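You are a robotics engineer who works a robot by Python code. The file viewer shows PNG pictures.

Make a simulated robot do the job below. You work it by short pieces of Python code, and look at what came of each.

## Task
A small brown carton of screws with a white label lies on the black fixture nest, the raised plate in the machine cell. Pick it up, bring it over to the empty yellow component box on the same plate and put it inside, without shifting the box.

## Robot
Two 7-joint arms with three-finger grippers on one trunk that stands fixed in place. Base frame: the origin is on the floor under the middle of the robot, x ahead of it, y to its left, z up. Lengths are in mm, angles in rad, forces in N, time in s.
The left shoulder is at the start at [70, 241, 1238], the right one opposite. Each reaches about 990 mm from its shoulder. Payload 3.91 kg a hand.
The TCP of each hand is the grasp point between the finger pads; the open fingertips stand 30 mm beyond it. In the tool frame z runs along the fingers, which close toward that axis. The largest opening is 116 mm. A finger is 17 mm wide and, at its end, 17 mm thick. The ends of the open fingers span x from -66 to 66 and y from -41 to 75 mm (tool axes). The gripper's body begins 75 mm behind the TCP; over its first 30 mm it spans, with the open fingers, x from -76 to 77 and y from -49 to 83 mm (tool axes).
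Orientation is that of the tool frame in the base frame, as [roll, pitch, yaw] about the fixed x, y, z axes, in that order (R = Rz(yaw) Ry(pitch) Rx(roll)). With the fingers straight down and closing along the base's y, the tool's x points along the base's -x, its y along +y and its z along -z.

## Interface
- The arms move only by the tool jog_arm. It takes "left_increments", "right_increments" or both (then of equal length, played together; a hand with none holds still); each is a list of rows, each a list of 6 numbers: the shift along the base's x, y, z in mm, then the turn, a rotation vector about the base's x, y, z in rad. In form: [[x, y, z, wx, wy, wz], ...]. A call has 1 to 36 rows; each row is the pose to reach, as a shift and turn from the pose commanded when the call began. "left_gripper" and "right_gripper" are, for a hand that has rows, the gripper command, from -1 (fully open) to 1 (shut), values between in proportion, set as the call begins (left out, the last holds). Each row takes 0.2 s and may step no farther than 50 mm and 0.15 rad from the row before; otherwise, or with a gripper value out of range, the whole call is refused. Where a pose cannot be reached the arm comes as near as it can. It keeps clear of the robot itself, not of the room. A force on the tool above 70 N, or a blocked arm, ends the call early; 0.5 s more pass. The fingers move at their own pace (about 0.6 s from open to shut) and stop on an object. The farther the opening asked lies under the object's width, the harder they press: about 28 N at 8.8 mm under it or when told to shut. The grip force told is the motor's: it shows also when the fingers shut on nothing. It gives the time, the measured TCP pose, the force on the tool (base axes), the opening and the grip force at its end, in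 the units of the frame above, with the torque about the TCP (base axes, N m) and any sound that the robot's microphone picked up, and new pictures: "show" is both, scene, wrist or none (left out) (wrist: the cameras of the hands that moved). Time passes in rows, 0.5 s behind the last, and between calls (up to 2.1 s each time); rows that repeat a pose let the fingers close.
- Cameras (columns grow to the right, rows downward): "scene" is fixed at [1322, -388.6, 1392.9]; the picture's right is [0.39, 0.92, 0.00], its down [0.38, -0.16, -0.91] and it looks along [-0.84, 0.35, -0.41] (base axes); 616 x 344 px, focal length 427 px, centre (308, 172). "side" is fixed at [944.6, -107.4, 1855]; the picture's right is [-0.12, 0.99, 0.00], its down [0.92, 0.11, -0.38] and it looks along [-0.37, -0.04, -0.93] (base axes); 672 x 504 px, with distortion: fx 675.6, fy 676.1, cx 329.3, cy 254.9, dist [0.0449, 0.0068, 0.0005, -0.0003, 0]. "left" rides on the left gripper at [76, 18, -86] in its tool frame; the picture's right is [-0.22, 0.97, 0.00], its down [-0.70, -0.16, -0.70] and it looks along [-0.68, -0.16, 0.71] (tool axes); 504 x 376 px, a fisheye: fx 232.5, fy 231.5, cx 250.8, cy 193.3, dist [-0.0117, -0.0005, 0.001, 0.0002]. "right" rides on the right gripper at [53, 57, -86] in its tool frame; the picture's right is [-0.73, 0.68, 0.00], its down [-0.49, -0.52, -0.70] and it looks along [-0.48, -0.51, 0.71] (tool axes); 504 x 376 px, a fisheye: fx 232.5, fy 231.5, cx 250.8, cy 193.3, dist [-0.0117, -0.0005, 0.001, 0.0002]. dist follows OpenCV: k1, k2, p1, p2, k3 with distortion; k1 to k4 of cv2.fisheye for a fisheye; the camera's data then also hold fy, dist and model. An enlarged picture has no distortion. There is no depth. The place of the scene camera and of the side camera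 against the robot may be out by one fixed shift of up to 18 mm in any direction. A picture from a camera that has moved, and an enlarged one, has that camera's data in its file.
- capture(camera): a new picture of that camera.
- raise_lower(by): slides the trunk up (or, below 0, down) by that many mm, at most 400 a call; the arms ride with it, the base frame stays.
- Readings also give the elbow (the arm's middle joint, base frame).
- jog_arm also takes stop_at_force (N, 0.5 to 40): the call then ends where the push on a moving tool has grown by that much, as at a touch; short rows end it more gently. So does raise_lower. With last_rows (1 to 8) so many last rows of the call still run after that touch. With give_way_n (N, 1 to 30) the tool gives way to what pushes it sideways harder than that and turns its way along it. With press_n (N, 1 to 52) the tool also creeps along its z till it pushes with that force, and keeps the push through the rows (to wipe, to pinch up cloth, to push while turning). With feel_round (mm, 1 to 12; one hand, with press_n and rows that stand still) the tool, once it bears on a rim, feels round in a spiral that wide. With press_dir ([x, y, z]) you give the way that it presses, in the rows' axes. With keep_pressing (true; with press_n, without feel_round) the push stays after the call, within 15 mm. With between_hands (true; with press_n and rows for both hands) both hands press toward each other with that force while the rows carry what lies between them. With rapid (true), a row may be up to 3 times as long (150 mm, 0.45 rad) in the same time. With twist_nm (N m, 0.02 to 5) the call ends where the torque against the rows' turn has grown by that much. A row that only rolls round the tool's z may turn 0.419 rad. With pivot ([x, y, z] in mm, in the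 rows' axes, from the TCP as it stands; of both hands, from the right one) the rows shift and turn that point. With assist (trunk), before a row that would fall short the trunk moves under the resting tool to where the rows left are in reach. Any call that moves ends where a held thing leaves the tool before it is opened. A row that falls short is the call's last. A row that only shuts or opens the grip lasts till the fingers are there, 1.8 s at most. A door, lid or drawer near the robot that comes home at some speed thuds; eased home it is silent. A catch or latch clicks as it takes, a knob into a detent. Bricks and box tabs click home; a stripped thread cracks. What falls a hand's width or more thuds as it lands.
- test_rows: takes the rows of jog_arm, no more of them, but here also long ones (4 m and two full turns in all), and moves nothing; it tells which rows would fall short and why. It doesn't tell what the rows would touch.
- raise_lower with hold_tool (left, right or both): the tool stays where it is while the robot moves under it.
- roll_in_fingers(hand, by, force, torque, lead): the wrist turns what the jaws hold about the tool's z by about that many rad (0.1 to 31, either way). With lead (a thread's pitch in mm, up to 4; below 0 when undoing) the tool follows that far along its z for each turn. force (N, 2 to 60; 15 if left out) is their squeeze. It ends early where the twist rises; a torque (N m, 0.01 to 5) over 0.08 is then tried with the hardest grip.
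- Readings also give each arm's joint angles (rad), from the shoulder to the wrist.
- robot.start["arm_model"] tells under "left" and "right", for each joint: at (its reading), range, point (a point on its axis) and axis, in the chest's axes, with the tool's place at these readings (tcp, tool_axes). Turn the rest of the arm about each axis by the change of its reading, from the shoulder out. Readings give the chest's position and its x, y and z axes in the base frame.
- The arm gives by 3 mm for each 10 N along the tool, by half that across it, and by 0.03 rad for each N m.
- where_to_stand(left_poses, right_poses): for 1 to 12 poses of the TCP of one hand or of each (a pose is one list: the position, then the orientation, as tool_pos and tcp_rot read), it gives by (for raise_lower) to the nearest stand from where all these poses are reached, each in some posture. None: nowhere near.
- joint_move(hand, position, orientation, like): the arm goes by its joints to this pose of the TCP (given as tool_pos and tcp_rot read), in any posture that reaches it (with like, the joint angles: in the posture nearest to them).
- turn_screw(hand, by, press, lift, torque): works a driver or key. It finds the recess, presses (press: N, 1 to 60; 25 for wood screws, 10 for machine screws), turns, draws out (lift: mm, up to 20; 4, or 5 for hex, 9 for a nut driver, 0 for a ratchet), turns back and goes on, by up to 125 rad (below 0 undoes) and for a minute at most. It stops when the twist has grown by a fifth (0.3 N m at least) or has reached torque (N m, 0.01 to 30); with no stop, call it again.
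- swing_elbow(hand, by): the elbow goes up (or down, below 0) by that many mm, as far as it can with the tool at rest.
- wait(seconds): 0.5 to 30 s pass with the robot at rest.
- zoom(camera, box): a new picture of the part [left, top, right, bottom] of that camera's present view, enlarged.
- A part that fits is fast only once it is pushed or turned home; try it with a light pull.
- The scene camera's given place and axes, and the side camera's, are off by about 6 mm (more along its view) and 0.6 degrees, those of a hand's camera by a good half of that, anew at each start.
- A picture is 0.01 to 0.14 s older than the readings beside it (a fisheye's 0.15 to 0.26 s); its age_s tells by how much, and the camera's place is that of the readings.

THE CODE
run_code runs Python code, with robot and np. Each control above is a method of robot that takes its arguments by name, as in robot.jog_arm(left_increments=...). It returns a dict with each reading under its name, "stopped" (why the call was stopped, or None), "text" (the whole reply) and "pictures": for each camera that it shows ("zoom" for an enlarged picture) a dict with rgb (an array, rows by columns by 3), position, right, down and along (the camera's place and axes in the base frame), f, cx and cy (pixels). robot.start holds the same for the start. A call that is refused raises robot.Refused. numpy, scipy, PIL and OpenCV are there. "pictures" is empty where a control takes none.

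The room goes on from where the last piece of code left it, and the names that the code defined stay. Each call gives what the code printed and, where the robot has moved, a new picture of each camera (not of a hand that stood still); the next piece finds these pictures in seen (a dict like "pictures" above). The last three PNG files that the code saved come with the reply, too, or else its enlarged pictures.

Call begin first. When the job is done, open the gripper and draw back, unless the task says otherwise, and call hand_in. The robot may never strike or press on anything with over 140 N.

Request:
begin()

```text
The code runs in /workdir/runs/start0.
time: 0.0
left_tool_pos: [493.0, 144.0, 1317.7]
left_tcp_rot: [3.139, 0.001, -3.142]
left_ft_force: [0.1, 0.0, -0.3]
left_wrist_torque: [0.06, 0.01, -0.02]
left_opening: 116.0
left_grasp_force: 0.0
left_joint angles: [2.967, 0.347, 0.546, 1.785, 0.112, -1.672, 1.098]
left_elbow: [158.4, 349.3, 1582.5]
right_tool_pos: [477.9, -300.0, 1282.1]
right_tcp_rot: [3.14, 0.001, 3.14]
right_ft_force: [0.1, -0.4, 0.0]
right_wrist_torque: [0.0, 0.02, 0.0]
right_opening: 115.9
right_grasp_force: 0.0
right_joint angles: [2.183, 1.112, 1.548, 1.923, 0.997, 2.557, 3.011]
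right_elbow: [228.6, -560.0, 1346.2]
trunk travel left (down, up): [-775.0, 65.0]
chest position: [4.1, 0.7, 1237.9]
chest axes: [[1.0, -0.0002, -0.0031], [0.0002, 1.0, 0.0009], [0.0031, -0.0009, 1.0]]
at 0 s; pictures: scene, right, left, side
```

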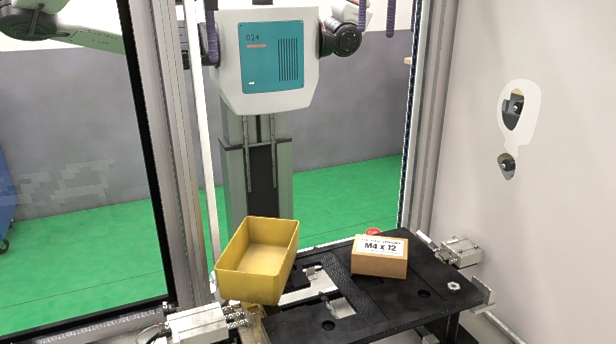

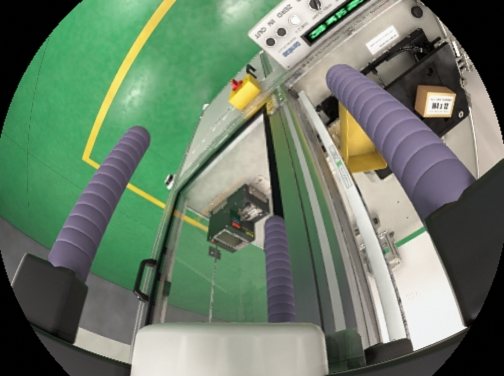

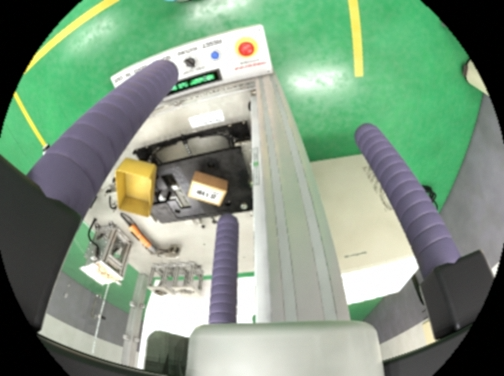

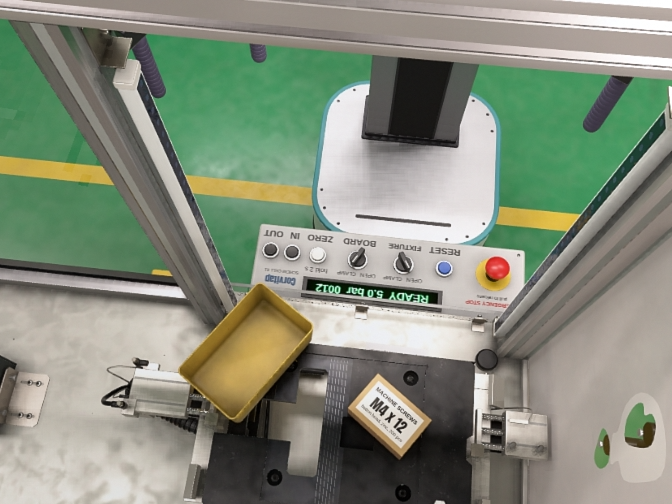

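```python
import json
from PIL import Image
print(robot.start.keys())
for k,v in robot.start['pictures'].items():
    print(k,{a:(b if a!='rgb' else b.shape) for a,b in v.items()})
print(json.dumps(robot.start['arm_model'],default=str))
for k in ['scene','side','left']:
    im=Image.fromarray(robot.start['pictures'][k]['rgb']); im=im.resize((im.width*2,im.height*2),Image.LANCZOS); im.save(f's_{k}.png')
```

```text
dict_keys(['stopped', 'text', 'time', 'left_tool_pos', 'left_tcp_rot', 'left_ft_force', 'left_wrist_torque', 'left_opening', 'left_grasp_force', 'left_joint angles', 'left_elbow', 'right_tool_pos', 'right_tcp_rot', 'right_ft_force', 'right_wrist_torque', 'right_opening', 'right_grasp_force', 'right_joint angles', 'right_elbow', 'trunk travel left (down, up)', 'chest position', 'chest axes', 'pictures', 'arm_model'])
scene {'position': array([1322. , -388.6, 1392.9]), 'right': array([0.3864, 0.9223, 0.    ]), 'down': array([ 0.3762, -0.1576, -0.913 ]), 'along': array([-0.8421,  0.3528, -0.4079]), 'f': 427.4, 'cx': 308.0, 'cy': 172.0, 'age_s': 0.072, 'rgb': (344, 616, 3)}
right {'position': array([ 424.3, -241.5, 1368.2]), 'right': array([0.7337, 0.6794, 0.0009]), 'down': array([ 0.4855, -0.5251,  0.6989]), 'along': array([ 0.4754, -0.5124, -0.7152]), 'f': 232.5, 'cx': 250.8, 'cy': 193.3, 'fy': 231.5, 'dist': array([-0.0117, -0.0005,  0.001 ,  0.0002]), 'model': 'fisheye', 'age_s': 0.233, 'rgb': (376, 504, 3)}
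left {'position': array([ 417.9,  160.2, 1404.6]), 'right': array([0.2251, 0.9744, 0.0014]), 'down': array([ 0.6958, -0.1618,  0.6998]), 'along': array([ 0.682 , -0.1565, -0.7144]), 'f': 232.5, 'cx': 250.8, 'cy': 193.3, 'fy': 231.5, 'dist': array([-0.0117, -0.0005,  0.001 ,  0.0002]), 'model': 'fisheye', 'age_s': 0.245, 'rgb': (376, 504, 3)}
side {'position': array([ 944.6, -107.4, 1855. ]), 'right': array([-0.1161,  0.9932,  0.    ]), 'down': array([ 0.9199,  0.1075, -0.3772]), 'along': array([-0.3747, -0.0438, -0.9261]), 'f': 675.6, 'cx': 329.3, 'cy': 254.9, 'fy': 676.1, 'dist': array([ 0.0449,  0.0068,  0.0005, -0.0003,  0.    ]), 'model': 'radial', 'age_s': 0.074, 'rgb': (504, 672, 3)}
{"left": {"at": [2.96793, 0.34697, 0.54629, 1.78582, 0.11135, -1.67185, 1.09764], "range": [[-1.15192, 2.96706], [-0.40143, 2.56563], [-2.56563, 2.56563], [0.03491, 2.51327], [-2.86234, 2.86234], [-2.86234, 2.86234], [-3.00197, 3.00197]], "point": [[66.1, 166.2, 0.4], [66.1, 242.1, 0.4], [83.9, 280.0, 103.2], [153.6, 352.4, 344.2], [266.8, 291.2, 352.8], [483.6, 145.4, 308.0], [484.0, 145.4, 253.0]], "axis": [[0.0, -1.0, 0.0009], [-0.9855, 0.0002, 0.1698], [-0.1597, -0.341, -0.9264], [0.4626, 0.8032, -0.3753], [-0.8179, 0.55, 0.1689], [-0.7743, -0.3941, 0.4952], [-0.0067, 0.0004, 1.0]], "slides": [false, false, false, false, false, false, false], "tcp": [485.1, 145.3, 83.0], "tool_axes": [[-1.0, 0.0005, -0.0067], [0.0005, 1.0, -0.0004], [0.0067, -0.0004, -1.0]]}, "right": {"at": [2.18288, 1.11265, 1.54758, 1.92283, 0.99728, 2.55743, 3.01157], "range": [[-1.15192, 2.96706], [-0.40143, 2.56563], [-2.56563, 2.56563], [0.03491, 2.51327], [-2.86234, 2.86234], [-2.86234, 2.86234], [-3.00197, 3.00197]], "point": [[66.1, -164.0, 0.7], [66.1, -239.9, 0.8], [106.2, -339.4, 29.2], [224.1, -557.3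, 111.8], [315.3, -489.3, 172.5], [467.8, -297.2, 273.1], [468.2, -297.2, 218.1]], "axis": [[0.0, -1.0, 0.0009], [0.5771, -0.0007, -0.8166], [0.3612, -0.8966, 0.2561], [-0.56, 0.011, 0.8284], [0.5754, 0.7246, 0.3793], [0.1173, 0.8585, -0.4993], [0.0067, 0.0001, -1.0]], "slides": [false, false, false, false, false, false, false], "tcp": [469.3, -297.2, 48.1], "tool_axes": [[-1.0, 0.0018, -0.0067], [0.0018, 1.0, 0.0001], [0.0067, 0.0001, -1.0]]}}
at 0 s; pictures: s_scene.png, s_side.png, s_left.png
```

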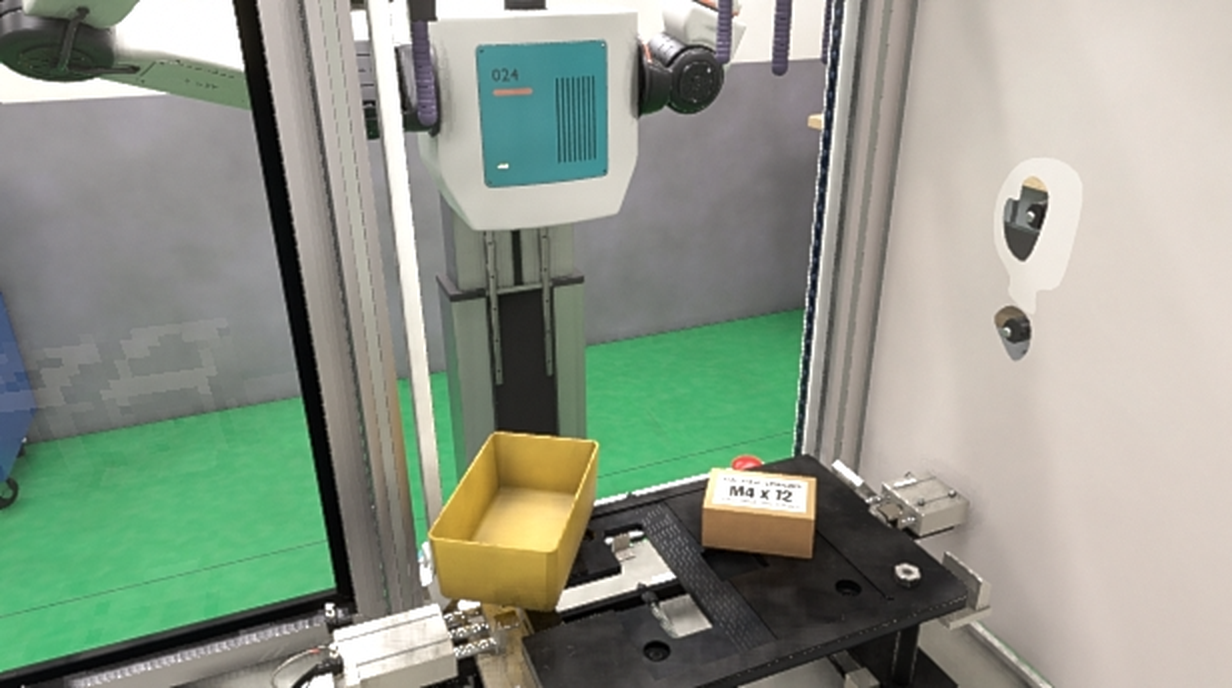

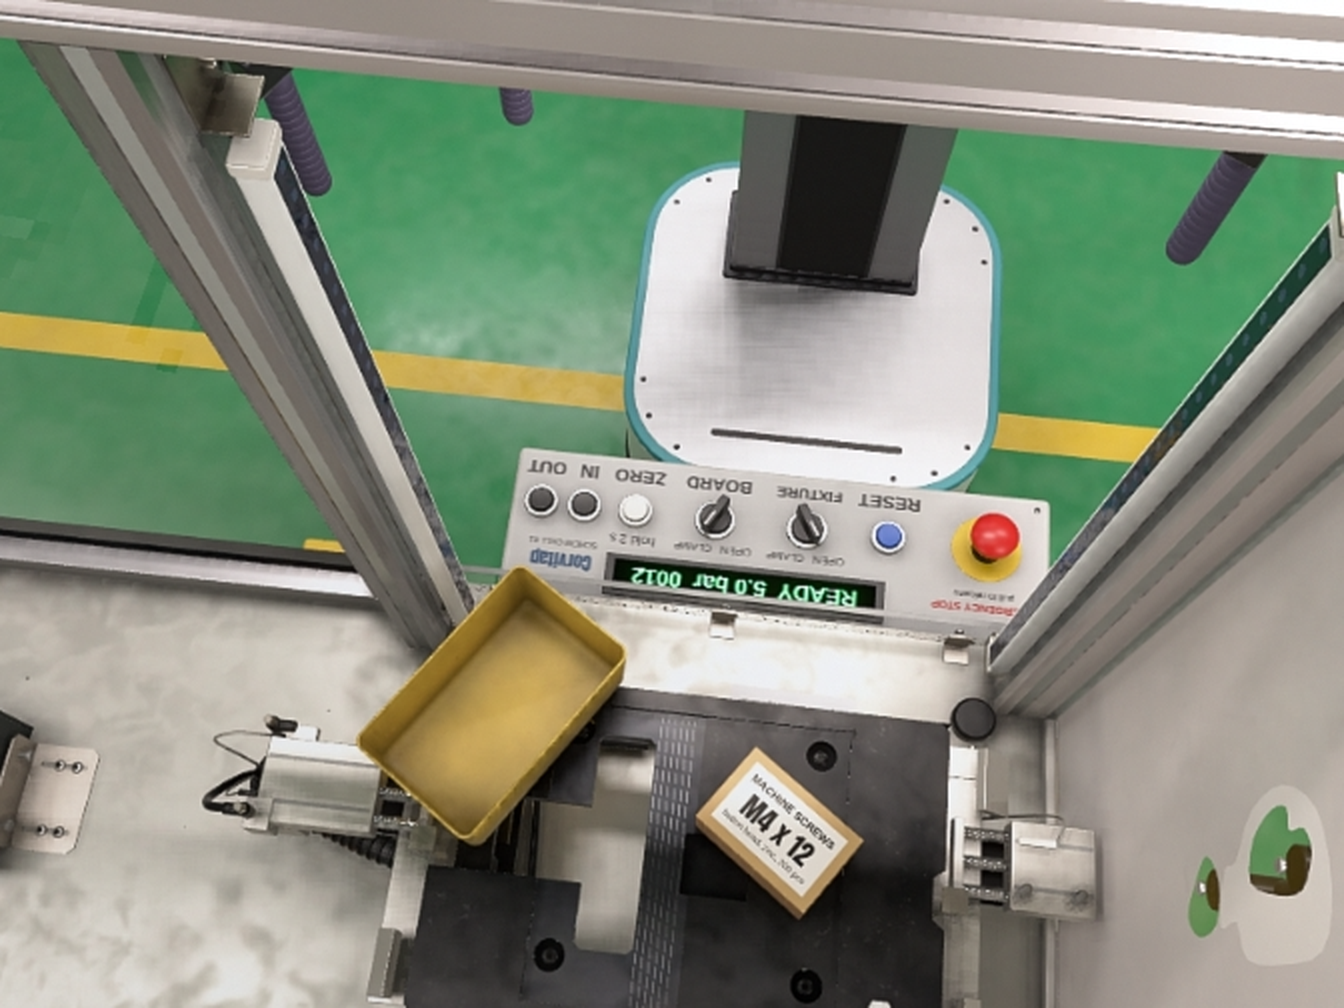

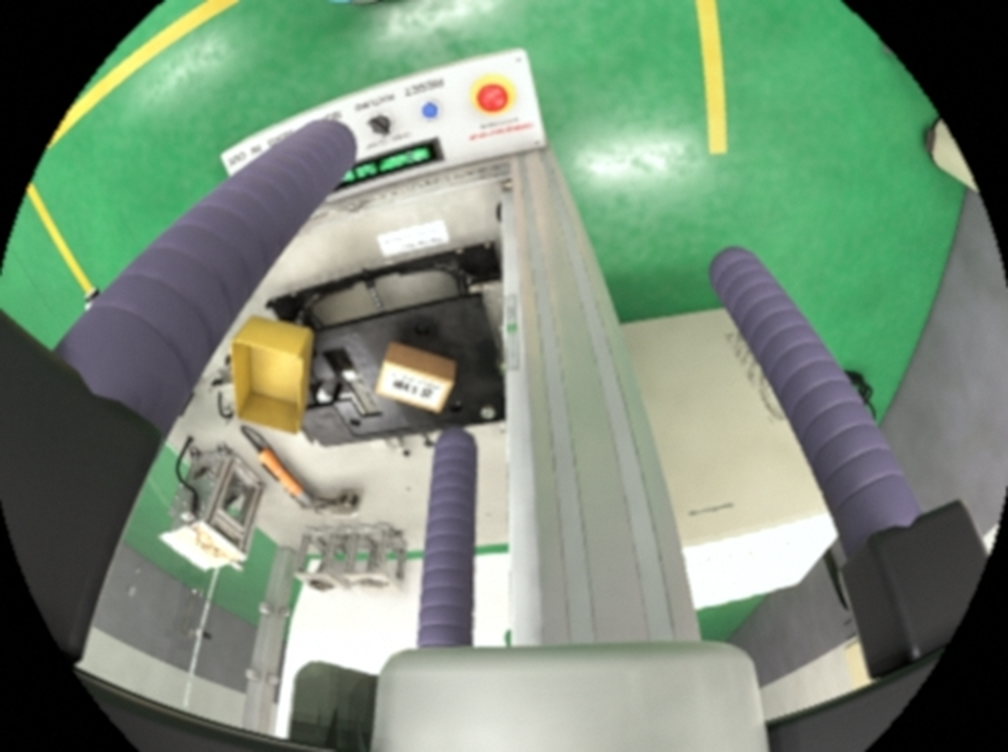

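```python
Z={}
def zm(cam,box,name):
    r=robot.zoom(camera=cam,box=box)
    p=r['pictures']['zoom']; Z[name]=p
    Image.fromarray(p['rgb']).save(name+'.png')
    print(name,{a:(b if a!='rgb' else b.shape) for a,b in p.items()})
    return p
zm('side',[330,360,450,470],'z_side_c')
zm('scene',[330,215,430,295],'z_scene_c')
zm('left',[170,150,250,225],'z_left_c')
```

```text
z_side_c {'position': array([ 944.6, -107.4, 1855. ]), 'right': array([-0.1161,  0.9932,  0.    ]), 'down': array([ 0.9199,  0.1075, -0.3772]), 'along': array([-0.3747, -0.0438, -0.9261]), 'f': 3128.8, 'cx': 55.3, 'cy': -485.1, 'age_s': 0.074, 'rgb': (506, 672, 3)}
z_scene_c {'position': array([1322. , -388.6, 1392.9]), 'right': array([0.3864, 0.9223, 0.    ]), 'down': array([ 0.3762, -0.1576, -0.913 ]), 'along': array([-0.8421,  0.3528, -0.4079]), 'f': 1838.0, 'cx': -1.6, 'cy': -184.9, 'age_s': 0.072, 'rgb': (344, 616, 3)}
z_left_c {'position': array([ 417.9,  160.2, 1404.6]), 'right': array([0.2251, 0.9744, 0.0014]), 'down': array([ 0.6958, -0.1618,  0.6998]), 'along': array([ 0.682 , -0.1565, -0.7144]), 'f': 1384.6, 'cx': 508.5, 'cy': 289.4, 'age_s': 0.245, 'rgb': (504, 504, 3)}
at 0 s; pictures: z_side_c.png, z_scene_c.png, z_left_c.png
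```

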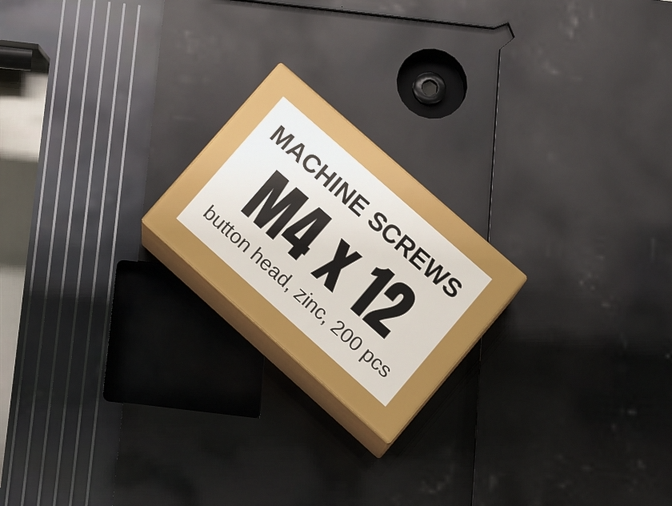

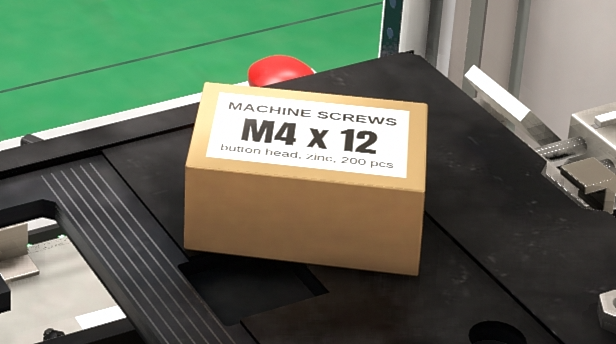

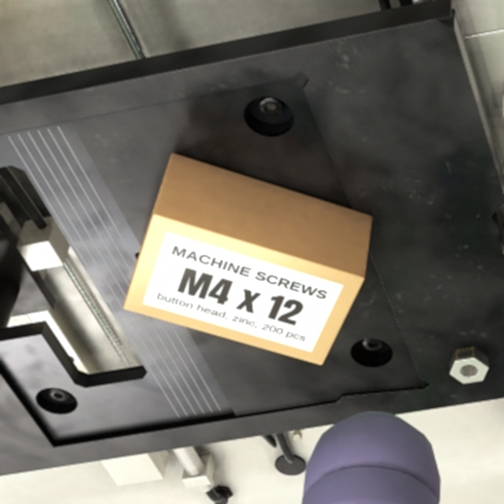

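```python
zm('side',[165,270,330,435],'z_side_b')
zm('scene',[200,205,320,320],'z_scene_b')
zm('left',[100,145,180,225],'z_left_b')
```

```text
z_side_b {'position': array([ 944.6, -107.4, 1855. ]), 'right': array([-0.1161,  0.9932,  0.    ]), 'down': array([ 0.9199,  0.1075, -0.3772]), 'along': array([-0.3747, -0.0438, -0.9261]), 'f': 2079.2, 'cx': 586.9, 'cy': -46.4, 'age_s': 0.074, 'rgb': (506, 672, 3)}
z_scene_b {'position': array([1322. , -388.6, 1392.9]), 'right': array([0.3864, 0.9223, 0.    ]), 'down': array([ 0.3762, -0.1576, -0.913 ]), 'along': array([-0.8421,  0.3528, -0.4079]), 'f': 1278.6, 'cx': 451.6, 'cy': -98.7, 'age_s': 0.072, 'rgb': (344, 616, 3)}
z_left_b {'position': array([ 417.9,  160.2, 1404.6]), 'right': array([0.2251, 0.9744, 0.0014]), 'down': array([ 0.6958, -0.1618,  0.6998]), 'along': array([ 0.682 , -0.1565, -0.7144]), 'f': 1089.1, 'cx': 846.8, 'cy': 299.4, 'age_s': 0.245, 'rgb': (504, 504, 3)}
at 0 s; pictures: z_side_b.png, z_scene_b.png, z_left_b.png
```

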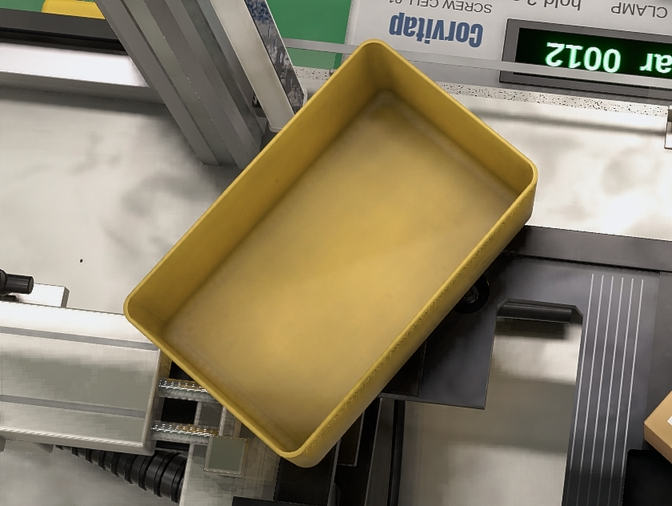

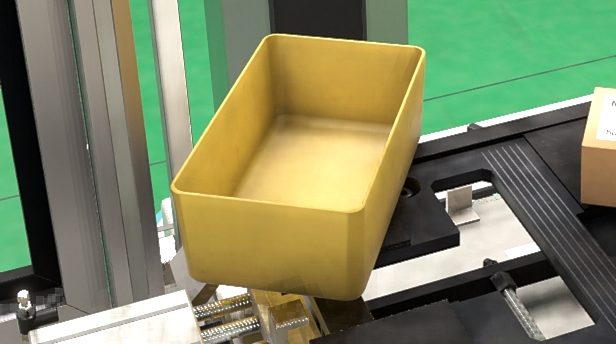

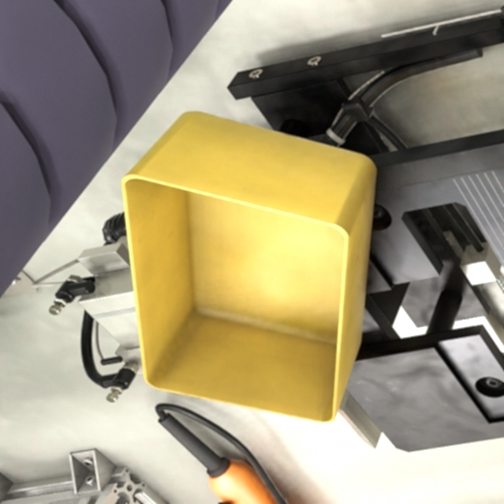

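```python
import cv2
np.set_printoptions(precision=1,suppress=True,linewidth=150)
def ray(p,u,v):
    m=p.get('model')
    if m=='fisheye':
        K=np.array([[p['f'],0,p['cx']],[0,p['fy'],p['cy']],[0,0,1]])
        xd=(u-p['cx'])/p['f']; yd=(v-p['cy'])/p['fy']; td=np.hypot(xd,yd); k=p['dist']; t=td
        for _ in range(20): t=td/(1+k[0]*t**2+k[1]*t**4+k[2]*t**6+k[3]*t**8)
        s=np.sin(t)/max(td,1e-9)
        d=np.array([xd*s,yd*s,np.cos(t)])
    elif m=='radial':
        K=np.array([[p['f'],0,p['cx']],[0,p['fy'],p['cy']],[0,0,1]])
        x,y=cv2.undistortPoints(np.array([[[u,v]]],float),K,np.array(p['dist']))[0,0]
        d=np.array([x,y,1])
    else:
        d=np.array([(u-p['cx'])/p['f'],(v-p['cy'])/p.get('fy',p['f']),1])
    w=d[0]*np.array(p['right'])+d[1]*np.array(p['down'])+d[2]*np.array(p['along'])
    return np.array(p['position'],float),w/np.linalg.norm(w)
def tri(*obs):
    A=np.zeros((3,3));b=np.zeros(3);R=[]
    for p,u,v in obs:
        o,d=ray(p,u,v);M=np.eye(3)-np.outer(d,d);A+=M;b+=M@o;R.append((o,M))
    X=np.linalg.solve(A,b)
    return X,np.array([np.linalg.norm(M@(X-o)) for o,M in R])
def onz(p,u,v,z):
    o,d=ray(p,u,v);return o+d*(z-o[2])/d[2]
def proj(p,X):
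    X=np.array(X,float)-p['position'];c=np.array([X@p['right'],X@p['down'],X@p['along']])
    m=p.get('model')
    if m=='fisheye':
        r=np.hypot(c[0],c[1]);t=np.arctan2(r,c[2]);k=p['dist'];td=t*(1+k[0]*t**2+k[1]*t**4+k[2]*t**6+k[3]*t**8)
        return np.array([p['cx']+p['f']*td*c[0]/r,p['cy']+p['fy']*td*c[1]/r])
    x,y=c[0]/c[2],c[1]/c[2]
    if m=='radial':
        k=p['dist'];r2=x*x+y*y;s=1+k[0]*r2+k[1]*r2*r2;x,y=x*s,y*s
    return np.array([p['cx']+p['f']*x,p['cy']+p.get('fy',p['f'])*y])
S,C,L=Z['z_side_c'],Z['z_scene_c'],Z['z_left_c']
cc={'A':((281,63),(205,82),(157,213)),'B':((527,277),(428,104),(364,278)),'C':((387,444),(425,192),(322,365)),'D':((142,220),(186,166),(124,309))}
P={}
for k,(s,c,l) in cc.items():
    X,e=tri((S,*s),(C,*c),(L,*l));X2,e2=tri((S,*s),(C,*c));P[k]=X2
    print(k,X,e,X2,e2)
for a,b in ['AB','BC','CD','DA']: print(a,b,np.linalg.norm(P[a]-P[b]),np.degrees(np.arctan2(*(P[b]-P[a])[1::-1])))
print('Cb',tri((S,380,458),(C,418,275)))
S,C,L=Z['z_side_b'],Z['z_scene_b'],Z['z_left_b']
bb={'a':((373,41),(270,35),(126,180)),'b':((536,173),(423,50),(346,230)),'c':((293,456),(359,210),(330,418)),'d':((126,306),(173,189),(148,384))}
for k,(s,c,l) in bb.items():
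    X,e=tri((S,*s),(C,*c),(L,*l));X2,e2=tri((S,*s),(C,*c));P[k]=X2
    print(k,X,e,X2,e2)
for a,b in ['ab','bc','cd','da']: print(a,b,np.linalg.norm(P[a]-P[b]),np.degrees(np.arctan2(*(P[b]-P[a])[1::-1])))
```

```text
A [750.4 -62.1 979.4] [4.4 5.7 1.5] [752.  -62.2 981.2] [5. 5.]
B [802.9  10.3 981.8] [5.1 6.7 1.8] [804.3  10.3 983.6] [5.8 5.8]
C [851.5 -24.5 980.9] [5.  6.6 1.7] [852.5 -24.3 982.3] [5.8 5.8]
D [798.9 -97.2 979.1] [3.9 6.  2.1] [799.6 -96.4 979.4] [5. 5.]
A B 89.38994708664276 54.1660507181578
B C 59.346115751562756 -35.674526906158086
C D 89.39929591118603 -126.26087176473429
D A 58.69406821434414 144.33484440513172
Cb (array([852.1, -22.6, 943. ]), array([5.6, 5.6]))
a [ 651.3 -233.4 1002.3] [2.  5.6 4. ] [ 652.8 -232.  1001.9] [3.7 3.7]
b [ 702.9 -153.9 1000.9] [3.9 5.7 2. ] [ 704.2 -153.3 1001.6] [4.8 4.8]
c [ 830.9 -238.3 1000.4] [2.  5.9 4. ] [ 832.1 -236.8 1000.1] [4. 4.]
d [ 778.7 -318.2 1001.4] [1.2 5.7 4.5] [ 779.  -316.7  998.9] [3.3 3.3]
a b 94.0172026065191 56.82475119643858
b c 152.70531452605627 -33.111856141729454
c d 95.96965128011284 -123.63552262768707
d a 151.96563953200643 146.15567421519435
at 0 s; pictures: none, as the robot has not moved
```

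```python
zm('side',[0,0,300,340],'z_side_rp')
zm('side',[440,30,672,380],'z_side_lp')
zm('scene',[100,0,300,344],'z_scene_rp')
```

```text
z_side_rp {'position': array([ 944.6, -107.4, 1855. ]), 'right': array([-0.1,  1. ,  0. ]), 'down': array([ 0.9,  0.1, -0.4]), 'along': array([-0.4, -0. , -0.9]), 'f': 1010.0, 'cx': 508.1, 'cy': 378.5, 'age_s': 0.074, 'rgb': (506, 672, 3)}
z_side_lp {'position': array([ 944.6, -107.4, 1855. ]), 'right': array([-0.1,  1. ,  0. ]), 'down': array([ 0.9,  0.1, -0.4]), 'along': array([-0.4, -0. , -0.9]), 'f': 981.4, 'cx': 178.1, 'cy': 324.5, 'age_s': 0.074, 'rgb': (506, 672, 3)}
z_scene_rp {'position': array([1322. , -388.6, 1392.9]), 'right': array([0.4, 0.9, 0. ]), 'down': array([ 0.4, -0.2, -0.9]), 'along': array([-0.8,  0.4, -0.4]), 'f': 427.4, 'cx': 308.0, 'cy': 172.0, 'age_s': 0.072, 'rgb': (344, 616, 3)}
at 0 s; pictures: z_side_rp.png, z_side_lp.png, z_scene_rp.png
```

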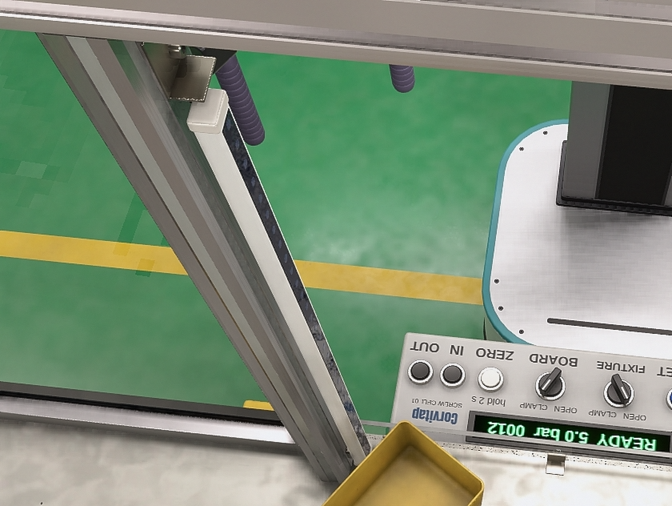

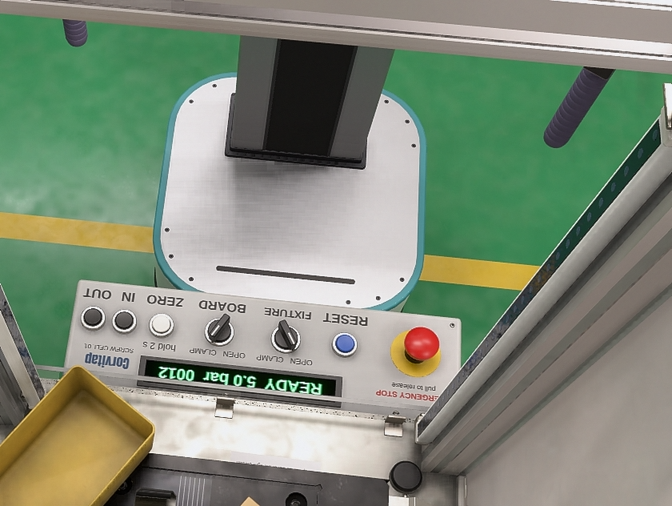

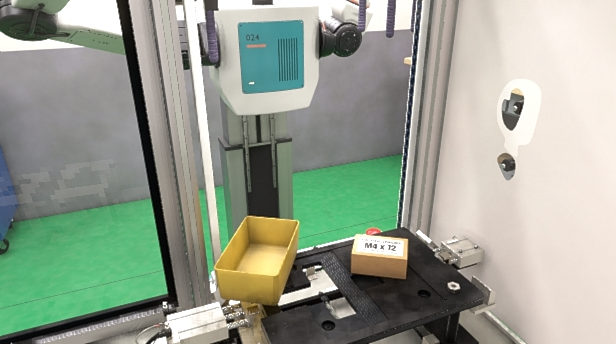

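```python
zm('scene',[330,0,530,300],'z_scene_lp')
im=Image.fromarray(robot.start['pictures']['right']['rgb']); im=im.resize((im.width*3,im.height*3),Image.LANCZOS); im.save('s_right.png')
im=Image.fromarray(robot.start['pictures']['left']['rgb']); im=im.resize((im.width*3,im.height*3),Image.LANCZOS); im.save('s_left.png')
```

```text
z_scene_lp {'position': array([1322. , -388.6, 1392.9]), 'right': array([0.4, 0.9, 0. ]), 'down': array([ 0.4, -0.2, -0.9]), 'along': array([-0.8,  0.4, -0.4]), 'f': 490.1, 'cx': 262.8, 'cy': 197.2, 'age_s': 0.072, 'rgb': (344, 616, 3)}
at 0 s; pictures: z_scene_lp.png, s_right.png, s_left.png
```

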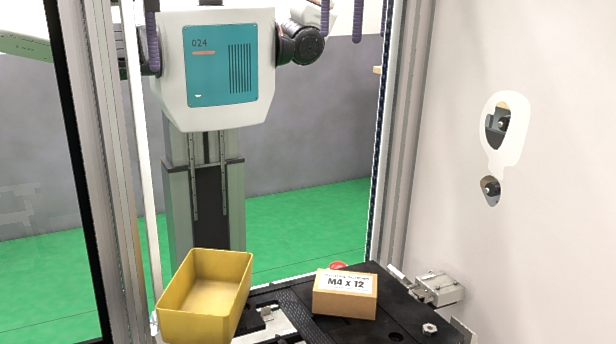

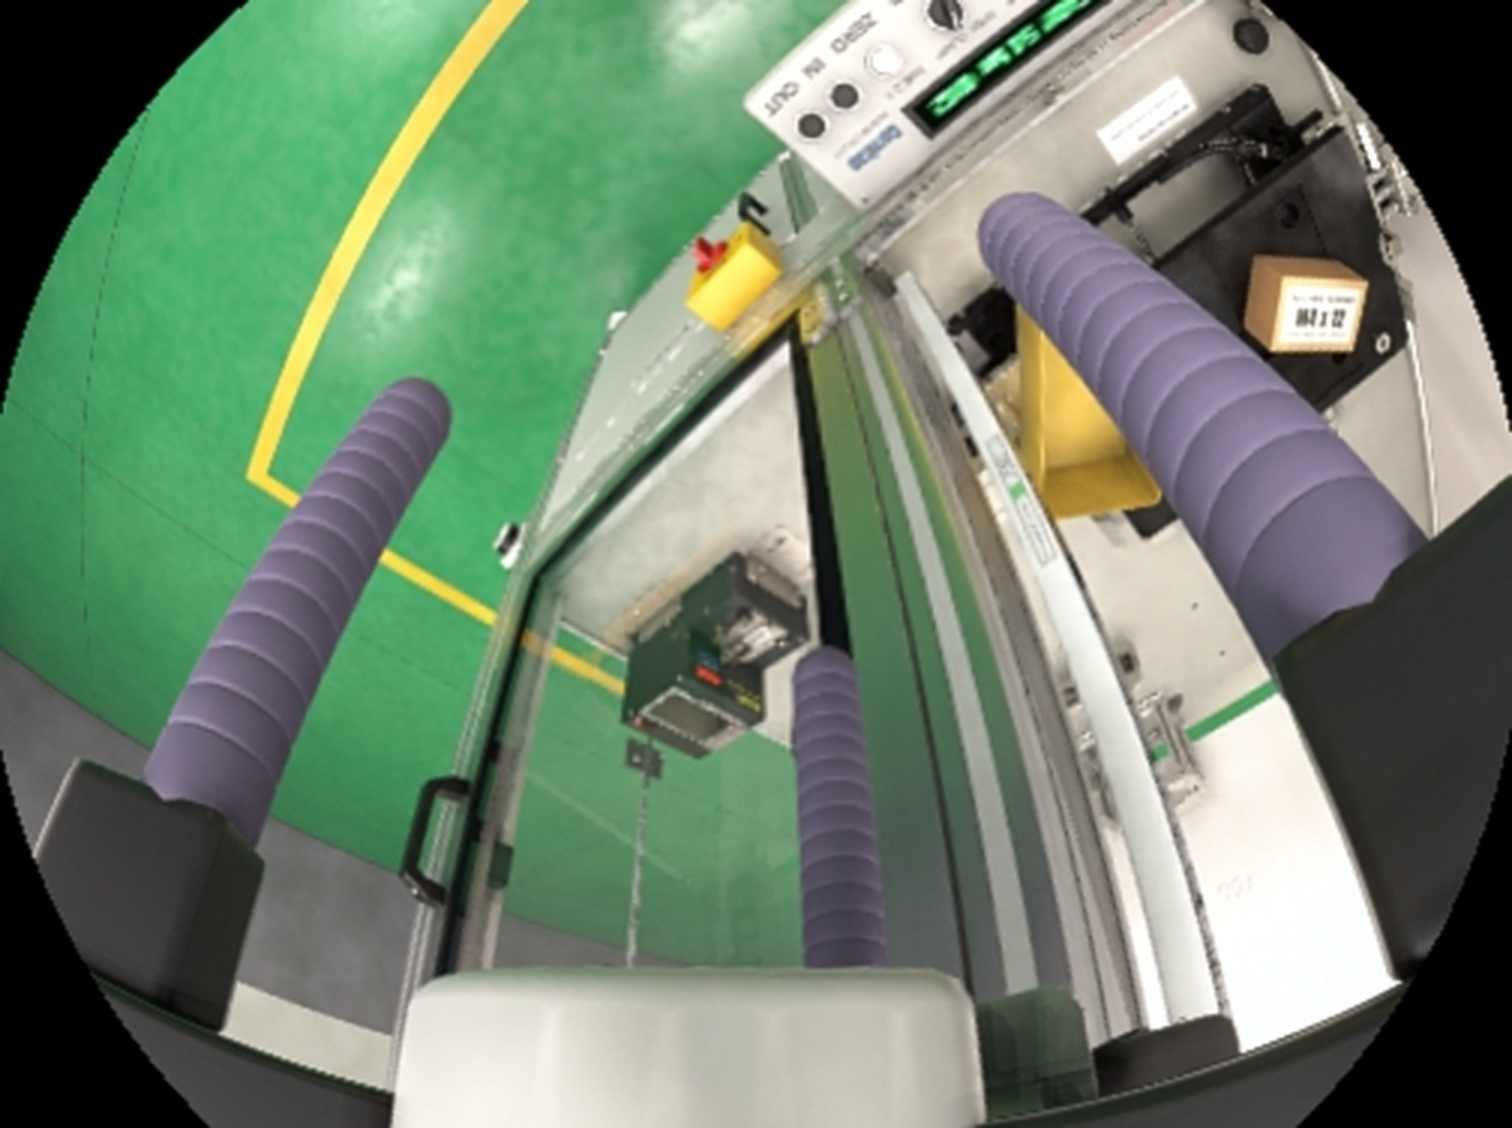

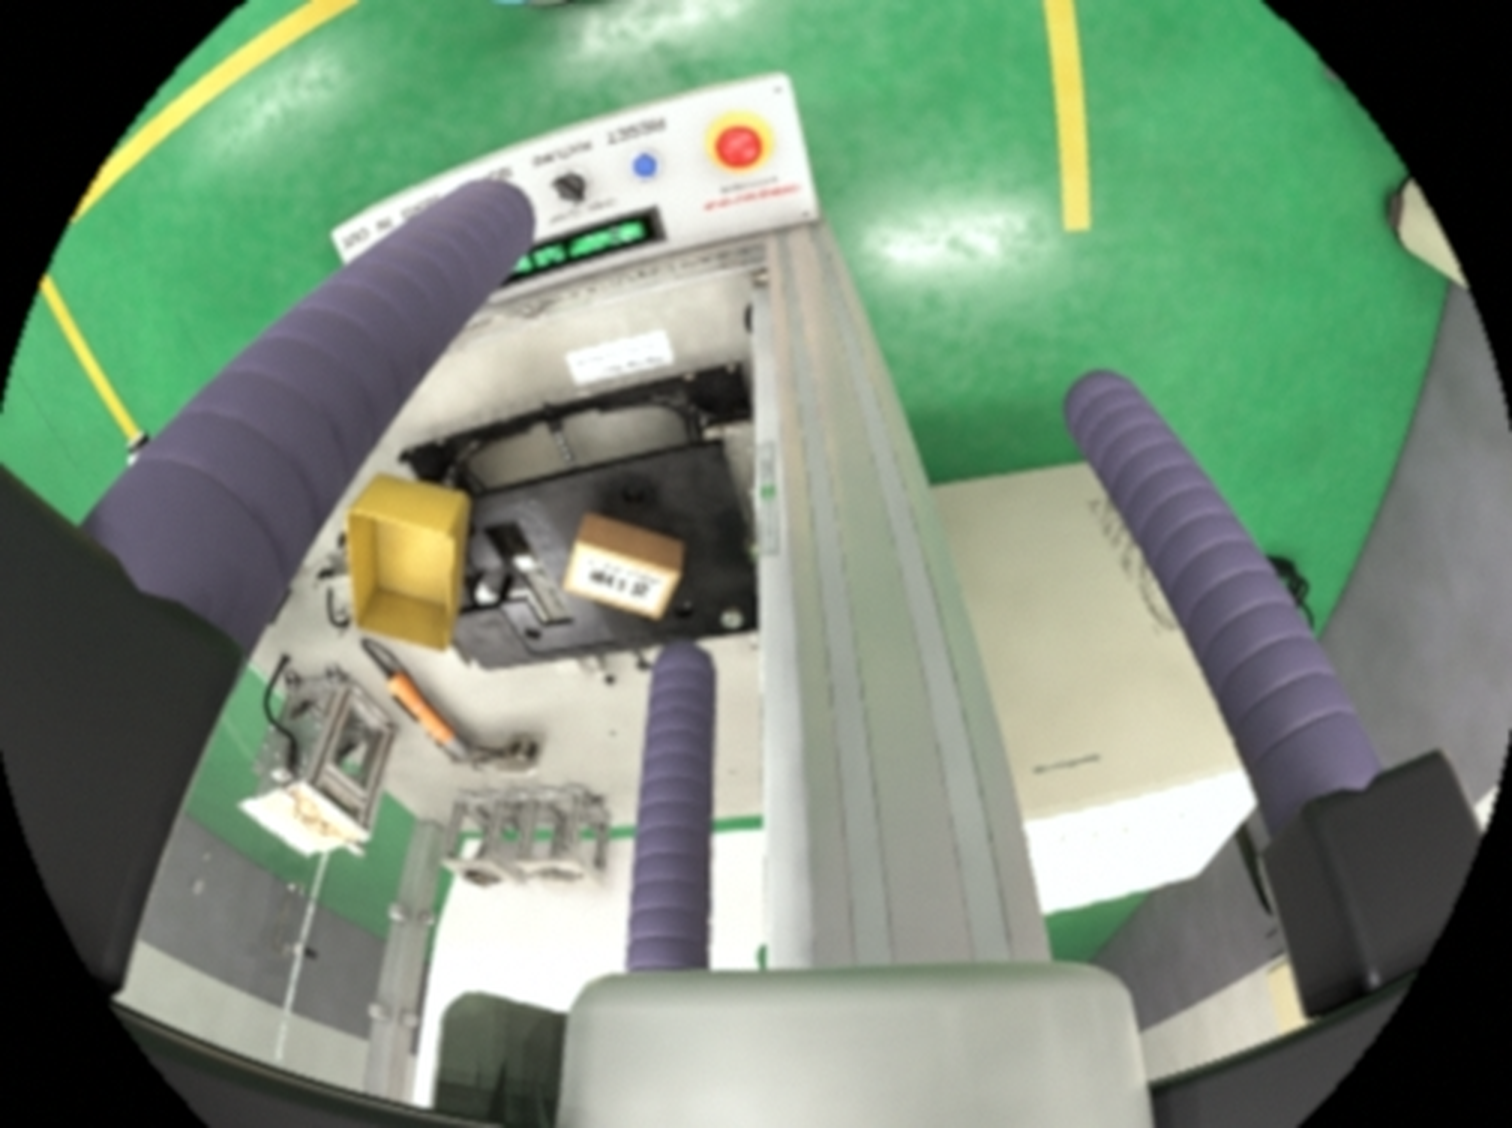

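```python
SP=robot.start['pictures']
def bear(p,pts,sc=1):
    out=[]
    for u,v in pts:
        o,d=ray(p,u/sc,v/sc); out.append(np.degrees(np.arctan2(d[1],d[0]))%360)
    return o[:2],np.array(out)
def inter(*bs):
    A=np.zeros((2,2));b=np.zeros(2)
    for o,a in bs:
        a=np.radians(np.mean(a));n=np.array([-np.sin(a),np.cos(a)]);A+=np.outer(n,n);b+=n*(n@o)
    return np.linalg.solve(A,b)
# right light curtain inner edge
r1=bear(SP['side'],[(283,145),(400,420),(470,595)],2); r2=bear(SP['scene'],[(396,10),(420,270),(440,490)],2); r3=bear(SP['right'],[(912,275),(1075,560),(1225,1010)],3)
print(r1,r2,r3, inter(r1,r2),inter(r1,r3),inter(r2,r3))
# left light curtain inner edge
l1=bear(SP['side'],[(1332,215),(1160,435),(990,650)],2); l2=bear(SP['scene'],[(832,10),(812,240),(795,450)],2); l3=bear(SP['left'],[(752,300),(757,600),(768,950)],3)
print(l1,l2,l3, inter(l1,l2),inter(l1,l3),inter(l2,l3))
# left post front edges
print(bear(SP['left'],[(770,240),(790,600),(812,950)],3),bear(SP['left'],[(822,225),(935,490),(1050,950)],3))
print('left post back inner', bear(SP['side'],[(1344,440),(1200,600),(1055,715)],2),bear(SP['scene'],[(920,10),(890,240),(862,450)],2))
print('right post back outer', bear(SP['side'],[(20,45),(230,370),(415,645)],2),bear(SP['scene'],[(262,10),(310,330),(352,590)],2))
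for u,v in [(20,40),(700,100),(1340,158)]:
    print([onz(SP['side'],u/2,v/2,z) for z in (1400,1450,1500,1550,1600)])
print('curtain top',[onz(SP['side'],255/2,140/2,z) for z in (1300,1350,1400,1450)])
print('estop',tri((SP['side'],994/2,537/2),(SP['left'],738/3,146/3),(SP['scene'],373,233)))
```

```text
(array([ 944.6, -107.4]), array([210.5, 210.2, 210.3])) (array([1322. , -388.6]), array([170.8, 170.9, 171. ])) (array([ 424.3, -241.5]), array([348.1, 349.3, 349. ])) [ 648.7 -280.4] [ 641.7 -284.5] [ 500.7 -256.6]
(array([ 944.6, -107.4]), array([146.2, 145.9, 145.7])) (array([1322. , -388.6]), array([144. , 143.9, 143.6])) (array([417.9, 160.2]), array([347.1, 347.6, 348.3])) [847.6 -41.8] [611.3 117.9] [636.7 112.4]
(array([417.9, 160.2]), array([352.2, 351.4, 351.9])) (array([417.9, 160.2]), array([ 7.7, 11.1, 10.9]))
left post back inner (array([ 944.6, -107.4]), array([136.9, 135.1, 135.8])) (array([1322. , -388.6]), array([138.9, 138.9, 138.8]))
right post back outer (array([ 944.6, -107.4]), array([220.6, 220.4, 218.9])) (array([1322. , -388.6]), array([178.4, 178.5, 178.5]))
[array([ 581.8, -417.2, 1400. ]), array([ 621.7, -383.1, 1450. ]), array([ 661.5, -349.1, 1500. ]), array([ 701.4, -315.1, 1550. ]), array([ 741.3, -281. , 1600. ])]
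[array([ 577.1, -133.1, 1400. ]), array([ 617.5, -130.3, 1450. ]), array([ 657.9, -127.5, 1500. ]), array([ 698.3, -124.6, 1550. ]), array([ 738.6, -121.8, 1600. ])]
[array([ 577.8,  124.4, 1400. ]), array([ 618.1,   99. , 1450. ]), array([ 658.4,   73.5, 1500. ]), array([ 698.7,   48. , 1550. ]), array([ 739. ,   22.5, 1600. ])]
curtain top [array([ 547., -355., 1300.]), array([ 582.8, -332.7, 1350. ]), array([ 618.6, -310.4, 1400. ]), array([ 654.4, -288.1, 1450. ])]
estop (array([506.4, 129.9, 792.2]), array([4.7, 2.7, 6.4]))
at 0 s; pictures: none, as the robot has not moved
```

```python
from scipy.spatial.transform import Rotation as Rot
from scipy.optimize import least_squares
np.set_printoptions(precision=2,suppress=True,linewidth=170)
AM=robot.start['arm_model']['right']
last=robot.start
def fk(q,st=None):
    st=st or last
    R=np.eye(3);t=np.zeros(3);pts=[]
    for i in range(7):
        p=np.array(AM['point'][i]);a=np.array(AM['axis'][i]);a=a/np.linalg.norm(a)
        pts.append(R@p+t)
        Ri=Rot.from_rotvec(a*(q[i]-AM['at'][i])).as_matrix()
        t=R@(p-Ri@p)+t;R=R@Ri
    tcp=R@np.array(AM['tcp'])+t;Rt=R@np.array(AM['tool_axes']).T
    Cx=np.array(st['chest axes']).T;c=np.array(st['chest position'])
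    return Cx@tcp+c,Cx@Rt,np.array([Cx@p+c for p in pts])
def Rdown(az):  # tool y at azimuth az (deg), z down
    a=np.radians(az);y=np.array([np.cos(a),np.sin(a),0]);z=np.array([0,0,-1.]);return np.column_stack([np.cross(y,z),y,z])
def swivel(pts):
    s,e,w=pts[1],pts[3],pts[5];n=(w-s)/np.linalg.norm(w-s);up=np.array([0,0,1.])-n*n[2];up/=np.linalg.norm(up);rt=np.cross(n,up)
    v=e-s;return np.degrees(np.arctan2(v@rt,v@up))  # 0 up, +90 out to the right
lo,hi=np.array(AM['range']).T
def ik(pos,R,sw,q0):
    def f(q):
        p,Rq,pts=fk(q)
        return np.r_[p-pos,300*Rot.from_matrix(Rq@R.T).as_rotvec(),2*((swivel(pts)-sw+180)%360-180)]
    r=least_squares(f,np.clip(q0,lo+1e-3,hi-1e-3),bounds=(lo,hi));return r.x,np.linalg.norm(r.fun)
q0=np.array(robot.start['right_joint angles']);p,R,pts=fk(q0);print(p,pts,swivel(pts))
rng=np.random.default_rng(0)
for name,pos,az in [('entry',[480,-90,1120],100),('pick',[777,-25,982],144),('place',[759,-209,985],56.5)]:
    for sw in (-30,-15,0,20,45,70):
        sols=[]
        for k in range(10):
            qq=np.r_[2.3,0.3,0.3,1.0,rng.uniform(-2.5,2.5,3)]
            q,e=ik(np.array(pos,float),Rdown(az),sw,qq)
            if e<1 and not any(np.abs(q-s).max()<.05 for s in sols): sols.append(q)
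        for q in sols:
            _,_,pts=fk(q);e,w=pts[4],pts[5];yy=e+(w-e)*(645-e[0])/(w[0]-e[0])
            print(name,sw,q,'elbow',pts[3].round(),'at645',yy.round())
```

```text
[ 473.6  -296.39 1284.47] [[  70.17 -163.31 1238.25]
 [  70.15 -239.21 1238.28]
 [ 110.37 -338.72 1266.51]
 [ 228.58 -556.62 1348.65]
 [ 319.9  -488.6  1409.15]
 [ 472.55 -296.47 1509.47]
 [ 472.84 -296.45 1454.47]] 93.93055358824193
entry -15 [ 2.96 -0.31  0.22  2.05  0.61 -1.    0.15] elbow [ 166. -119. 1577.] at645 [ 645.  -80. 1202.]
entry 0 [ 2.89 -0.09  0.34  2.05  0.25 -0.96  0.43] elbow [ 191. -195. 1587.] at645 [ 645.  -30. 1182.]
entry 20 [ 2.77  0.19  0.51  2.05  2.42  1.04 -2.87] elbow [ 231. -293. 1569.] at645 [ 645.   57. 1165.]
entry 20 [ 2.77  0.19  0.51  2.05 -0.17 -1.04  0.83] elbow [ 231. -293. 1569.] at645 [ 645.   57. 1165.]
entry 45 [ 2.52  0.49  0.81  2.05 -0.51 -1.31  1.26] elbow [ 286. -392. 1499.] at645 [ 645.  211. 1175.]
entry 45 [ 2.52  0.49  0.81  2.05  1.9   1.31 -2.61] elbow [ 286. -393. 1499.] at645 [ 645.  211. 1175.]
entry 70 [ 2.12  0.69  1.25  2.05 -0.65 -1.71  1.61] elbow [ 335. -451. 1390.] at645 [ 645.  436. 1263.]
entry 70 [ 2.12  0.69  1.25  2.05  1.45  1.71 -2.57] elbow [ 335. -451. 1390.] at645 [ 645.  435. 1263.]
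pick -15 [ 1.88 -0.37 -0.16  0.67  0.69 -1.44 -0.32] elbow [ 411. -111. 1314.] at645 [ 645.  -53. 1257.]
pick 0 [ 1.88 -0.28  0.09  0.67  2.73  1.42  2.09] elbow [ 418. -134. 1317.] at645 [ 645.  -65. 1260.]
pick 0 [ 1.88 -0.28  0.09  0.67  0.41 -1.42 -0.24] elbow [ 418. -134. 1317.] at645 [ 645.  -65. 1260.]
pick 20 [ 1.85 -0.17  0.41  0.67  2.35  1.45  2.19] elbow [ 427. -165. 1311.] at645 [ 645.  -82. 1259.]
pick 20 [ 1.85 -0.17  0.41  0.67  0.05 -1.45 -0.11] elbow [ 427. -165. 1311.] at645 [ 645.  -82. 1259.]
pick 45 [ 1.77 -0.05  0.81  0.67  1.86  1.55  2.28] elbow [ 436. -198. 1289.] at645 [ 645. -103. 1249.]
pick 45 [ 1.77 -0.05  0.81  0.67 -0.37 -1.55  0.04] elbow [ 436. -198. 1289.] at645 [ 645. -103. 1249.]
pick 70 [ 1.65  0.03  1.23  0.67 -0.73 -1.71  0.18] elbow [ 441. -219. 1255.] at645 [ 645. -116. 1231.]
pick 70 [1.65 0.03 1.22 0.67 1.37 1.71 2.28] elbow [ 441. -219. 1255.] at645 [ 645. -116. 1231.]
place -30 [ 2.01 -0.3  -0.44  1.05  0.96 -1.29  0.71] elbow [ 406. -143. 1365.] at645 [ 645. -182. 1271.]
place -15 [ 2.06 -0.17 -0.21  1.05  0.64 -1.22  0.82] elbow [ 408. -182. 1381.] at645 [ 645. -197. 1278.]
place 0 [ 2.07 -0.04  0.02  1.05  0.33 -1.2   0.96] elbow [ 410. -224. 1387.] at645 [ 645. -214. 1280.]
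place 0 [ 2.07 -0.04  0.02  1.05  2.81  1.2  -2.84] elbow [ 410. -224. 1387.] at645 [ 645. -214. 1280.]
place 20 [ 2.04  0.14  0.32  1.05 -0.06 -1.24  1.16] elbow [ 412. -280. 1377.] at645 [ 645. -237. 1277.]
place 20 [ 2.04  0.14  0.32  1.05  2.39  1.24 -2.66] elbow [ 412. -280. 1377.] at645 [ 645. -237. 1277.]
place 45 [ 1.93  0.33  0.73  1.05 -0.47 -1.4   1.41] elbow [ 413. -339. 1339.] at645 [ 645. -261. 1262.]
place 45 [ 1.93  0.33  0.73  1.05  1.87  1.39 -2.53] elbow [ 413. -339. 1339.] at645 [ 645. -261. 1262.]
place 70 [ 1.73  0.46  1.18  1.05 -0.79 -1.63  1.61] elbow [ 413. -377. 1280.] at645 [ 645. -276. 1237.]
place 70 [ 1.73  0.46  1.18  1.05  1.37  1.63 -2.51] elbow [ 413. -377. 1280.] at645 [ 645. -276. 1237.]
at 0 s; pictures: none, as the robot has not moved
```

```python
def Rof(st,h='right'): return Rot.from_euler('xyz',st[h+'_tcp_rot']).as_matrix()
def report(r):
    global last
    last=r
    q=np.array(r['right_joint angles']);_,_,pts=fk(q,r);R=Rof(r)
    e,w=pts[4],pts[5];yy=e+(w-e)*(645-e[0])/(w[0]-e[0])
    print('stop',r['stopped'],'t',r['time'],'pos',r['right_tool_pos'],'az %.1f'%np.degrees(np.arctan2(R[1,1],R[0,1])),'z',R[:,2].round(3).tolist(),'F',r['right_ft_force'],'T',r['right_wrist_torque'],'open',r['right_opening'],'grip',r['right_grasp_force'])
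    print('  q',q,'sw %.0f'%swivel(pts),'elbow',r['right_elbow'],'forearm@645',yy.round(),'chest',r['chest position'],'left',r['left_tool_pos'])
    for l in r['text'].splitlines():
        if 'sound' in l.lower() or 'short' in l.lower() or 'heard' in l.lower(): print('  !!',l)
cmd_p=np.array(robot.start['right_tool_pos'],float);cmd_R=Rof(robot.start)
def rows_to(wps,step=25,astep=0.08):
    rows=[];p0=cmd_p.copy();R0=cmd_R.copy()
    for p,R in wps:
        p=np.array(p,float);R=R0 if R is None else R
        rv=Rot.from_matrix(R@R0.T).as_rotvec();n=int(max(1,np.ceil(np.linalg.norm(p-p0)/step),np.ceil(np.linalg.norm(rv)/astep)))
        for i in range(1,n+1):
            pi=p0+(p-p0)*i/n;Ri=Rot.from_rotvec(rv*i/n).as_matrix()@R0
            rows.append(np.r_[pi-cmd_p,Rot.from_matrix(Ri@cmd_R.T).as_rotvec()].tolist())
        p0,R0=p,R
    return rows,p0,R0
def go(wps,step=25,astep=0.08,hold=0,**kw):
    global cmd_p,cmd_R
    rows,p,R=rows_to(wps,step,astep);rows+= [rows[-1]]*hold
    r=robot.jog_arm(right_increments=rows,**kw)
    if r['stopped']: cmd_p=np.array(r['right_tool_pos'],float);cmd_R=Rof(r);print(r['text'])
    else: cmd_p,cmd_R=p,R
    report(r);return r
wps=[([440,-300,1270],Rdown(90)),([440,-110,1160],Rdown(90))]
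print(robot.test_rows(right_increments=rows_to(wps)[0])['text'])
r=go(wps)
print(r['text'])
```

```text
right hand would fall short: row 5, 6, 7, 8, 9, 10, 11 (row 5: joint 6, 7 at its end (1 is at the shoulder); short by 14.0 mm and 0.0 rad; another posture of the arm reaches the last pose; with assist the robot looks for a place from which the rows are in reach)
stop None t 2.2 pos [441.2, -245.9, 1241.5] az 90.3 z [-0.002, 0.002, -1.0] F [0.3, -0.3, 0.5] T [0.0, 0.02, 0.0] open 115.9 grip 0.0
  q [1.67 1.05 2.1  2.11 0.68 2.84 3.03] sw 105 elbow [276.3, -547.1, 1277.1] forearm@645 [ 645.  258. 1758.] chest [4.1, 0.9, 1238.2] left [492.8, 143.8, 1317.9]
  !! right hand out of reach, approached as far as the arm can: row 5 (row 5: joint 6, 7 at its end (1 is at the shoulder); short by 13.0 mm and 0.0 rad)
time: 2.2
left_tool_pos: [492.8, 143.8, 1317.9]
left_tcp_rot: [3.139, 0.001, -3.142]
left_ft_force: [-1.1, 0.7, 0.0]
left_wrist_torque: [-0.02, 0.0, -0.03]
left_opening: 116.0
left_grasp_force: 0.1
left_joint angles: [2.967, 0.347, 0.546, 1.785, 0.112, -1.674, 1.098]
left_elbow: [158.4, 349.3, 1582.5]
right_tool_pos: [441.2, -245.9, 1241.5]
right_tcp_rot: [3.14, -0.002, -3.137]
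right_ft_force: [0.3, -0.3, 0.5]
right_wrist_torque: [0.0, 0.02, 0.0]
right_opening: 115.9
right_grasp_force: 0.0
right_joint angles: [1.669, 1.047, 2.1, 2.11, 0.682, 2.841, 3.032]
right_elbow: [276.3, -547.1, 1277.1]
right hand out of reach, approached as far as the arm can: row 5 (row 5: joint 6, 7 at its end (1 is at the shoulder); short by 13.0 mm and 0.0 rad)
right joints allow a turn about the tool's z of: [0.0, -6.283]
trunk travel left (down, up): [-775.0, 65.0]
chest position: [4.1, 0.9, 1238.2]
chest axes: [[1.0, 0.0001, -0.0032], [-0.0001, 1.0, 0.0008], [0.0032, -0.0008, 1.0]]
at 2 s; pictures: scene, right, side
```

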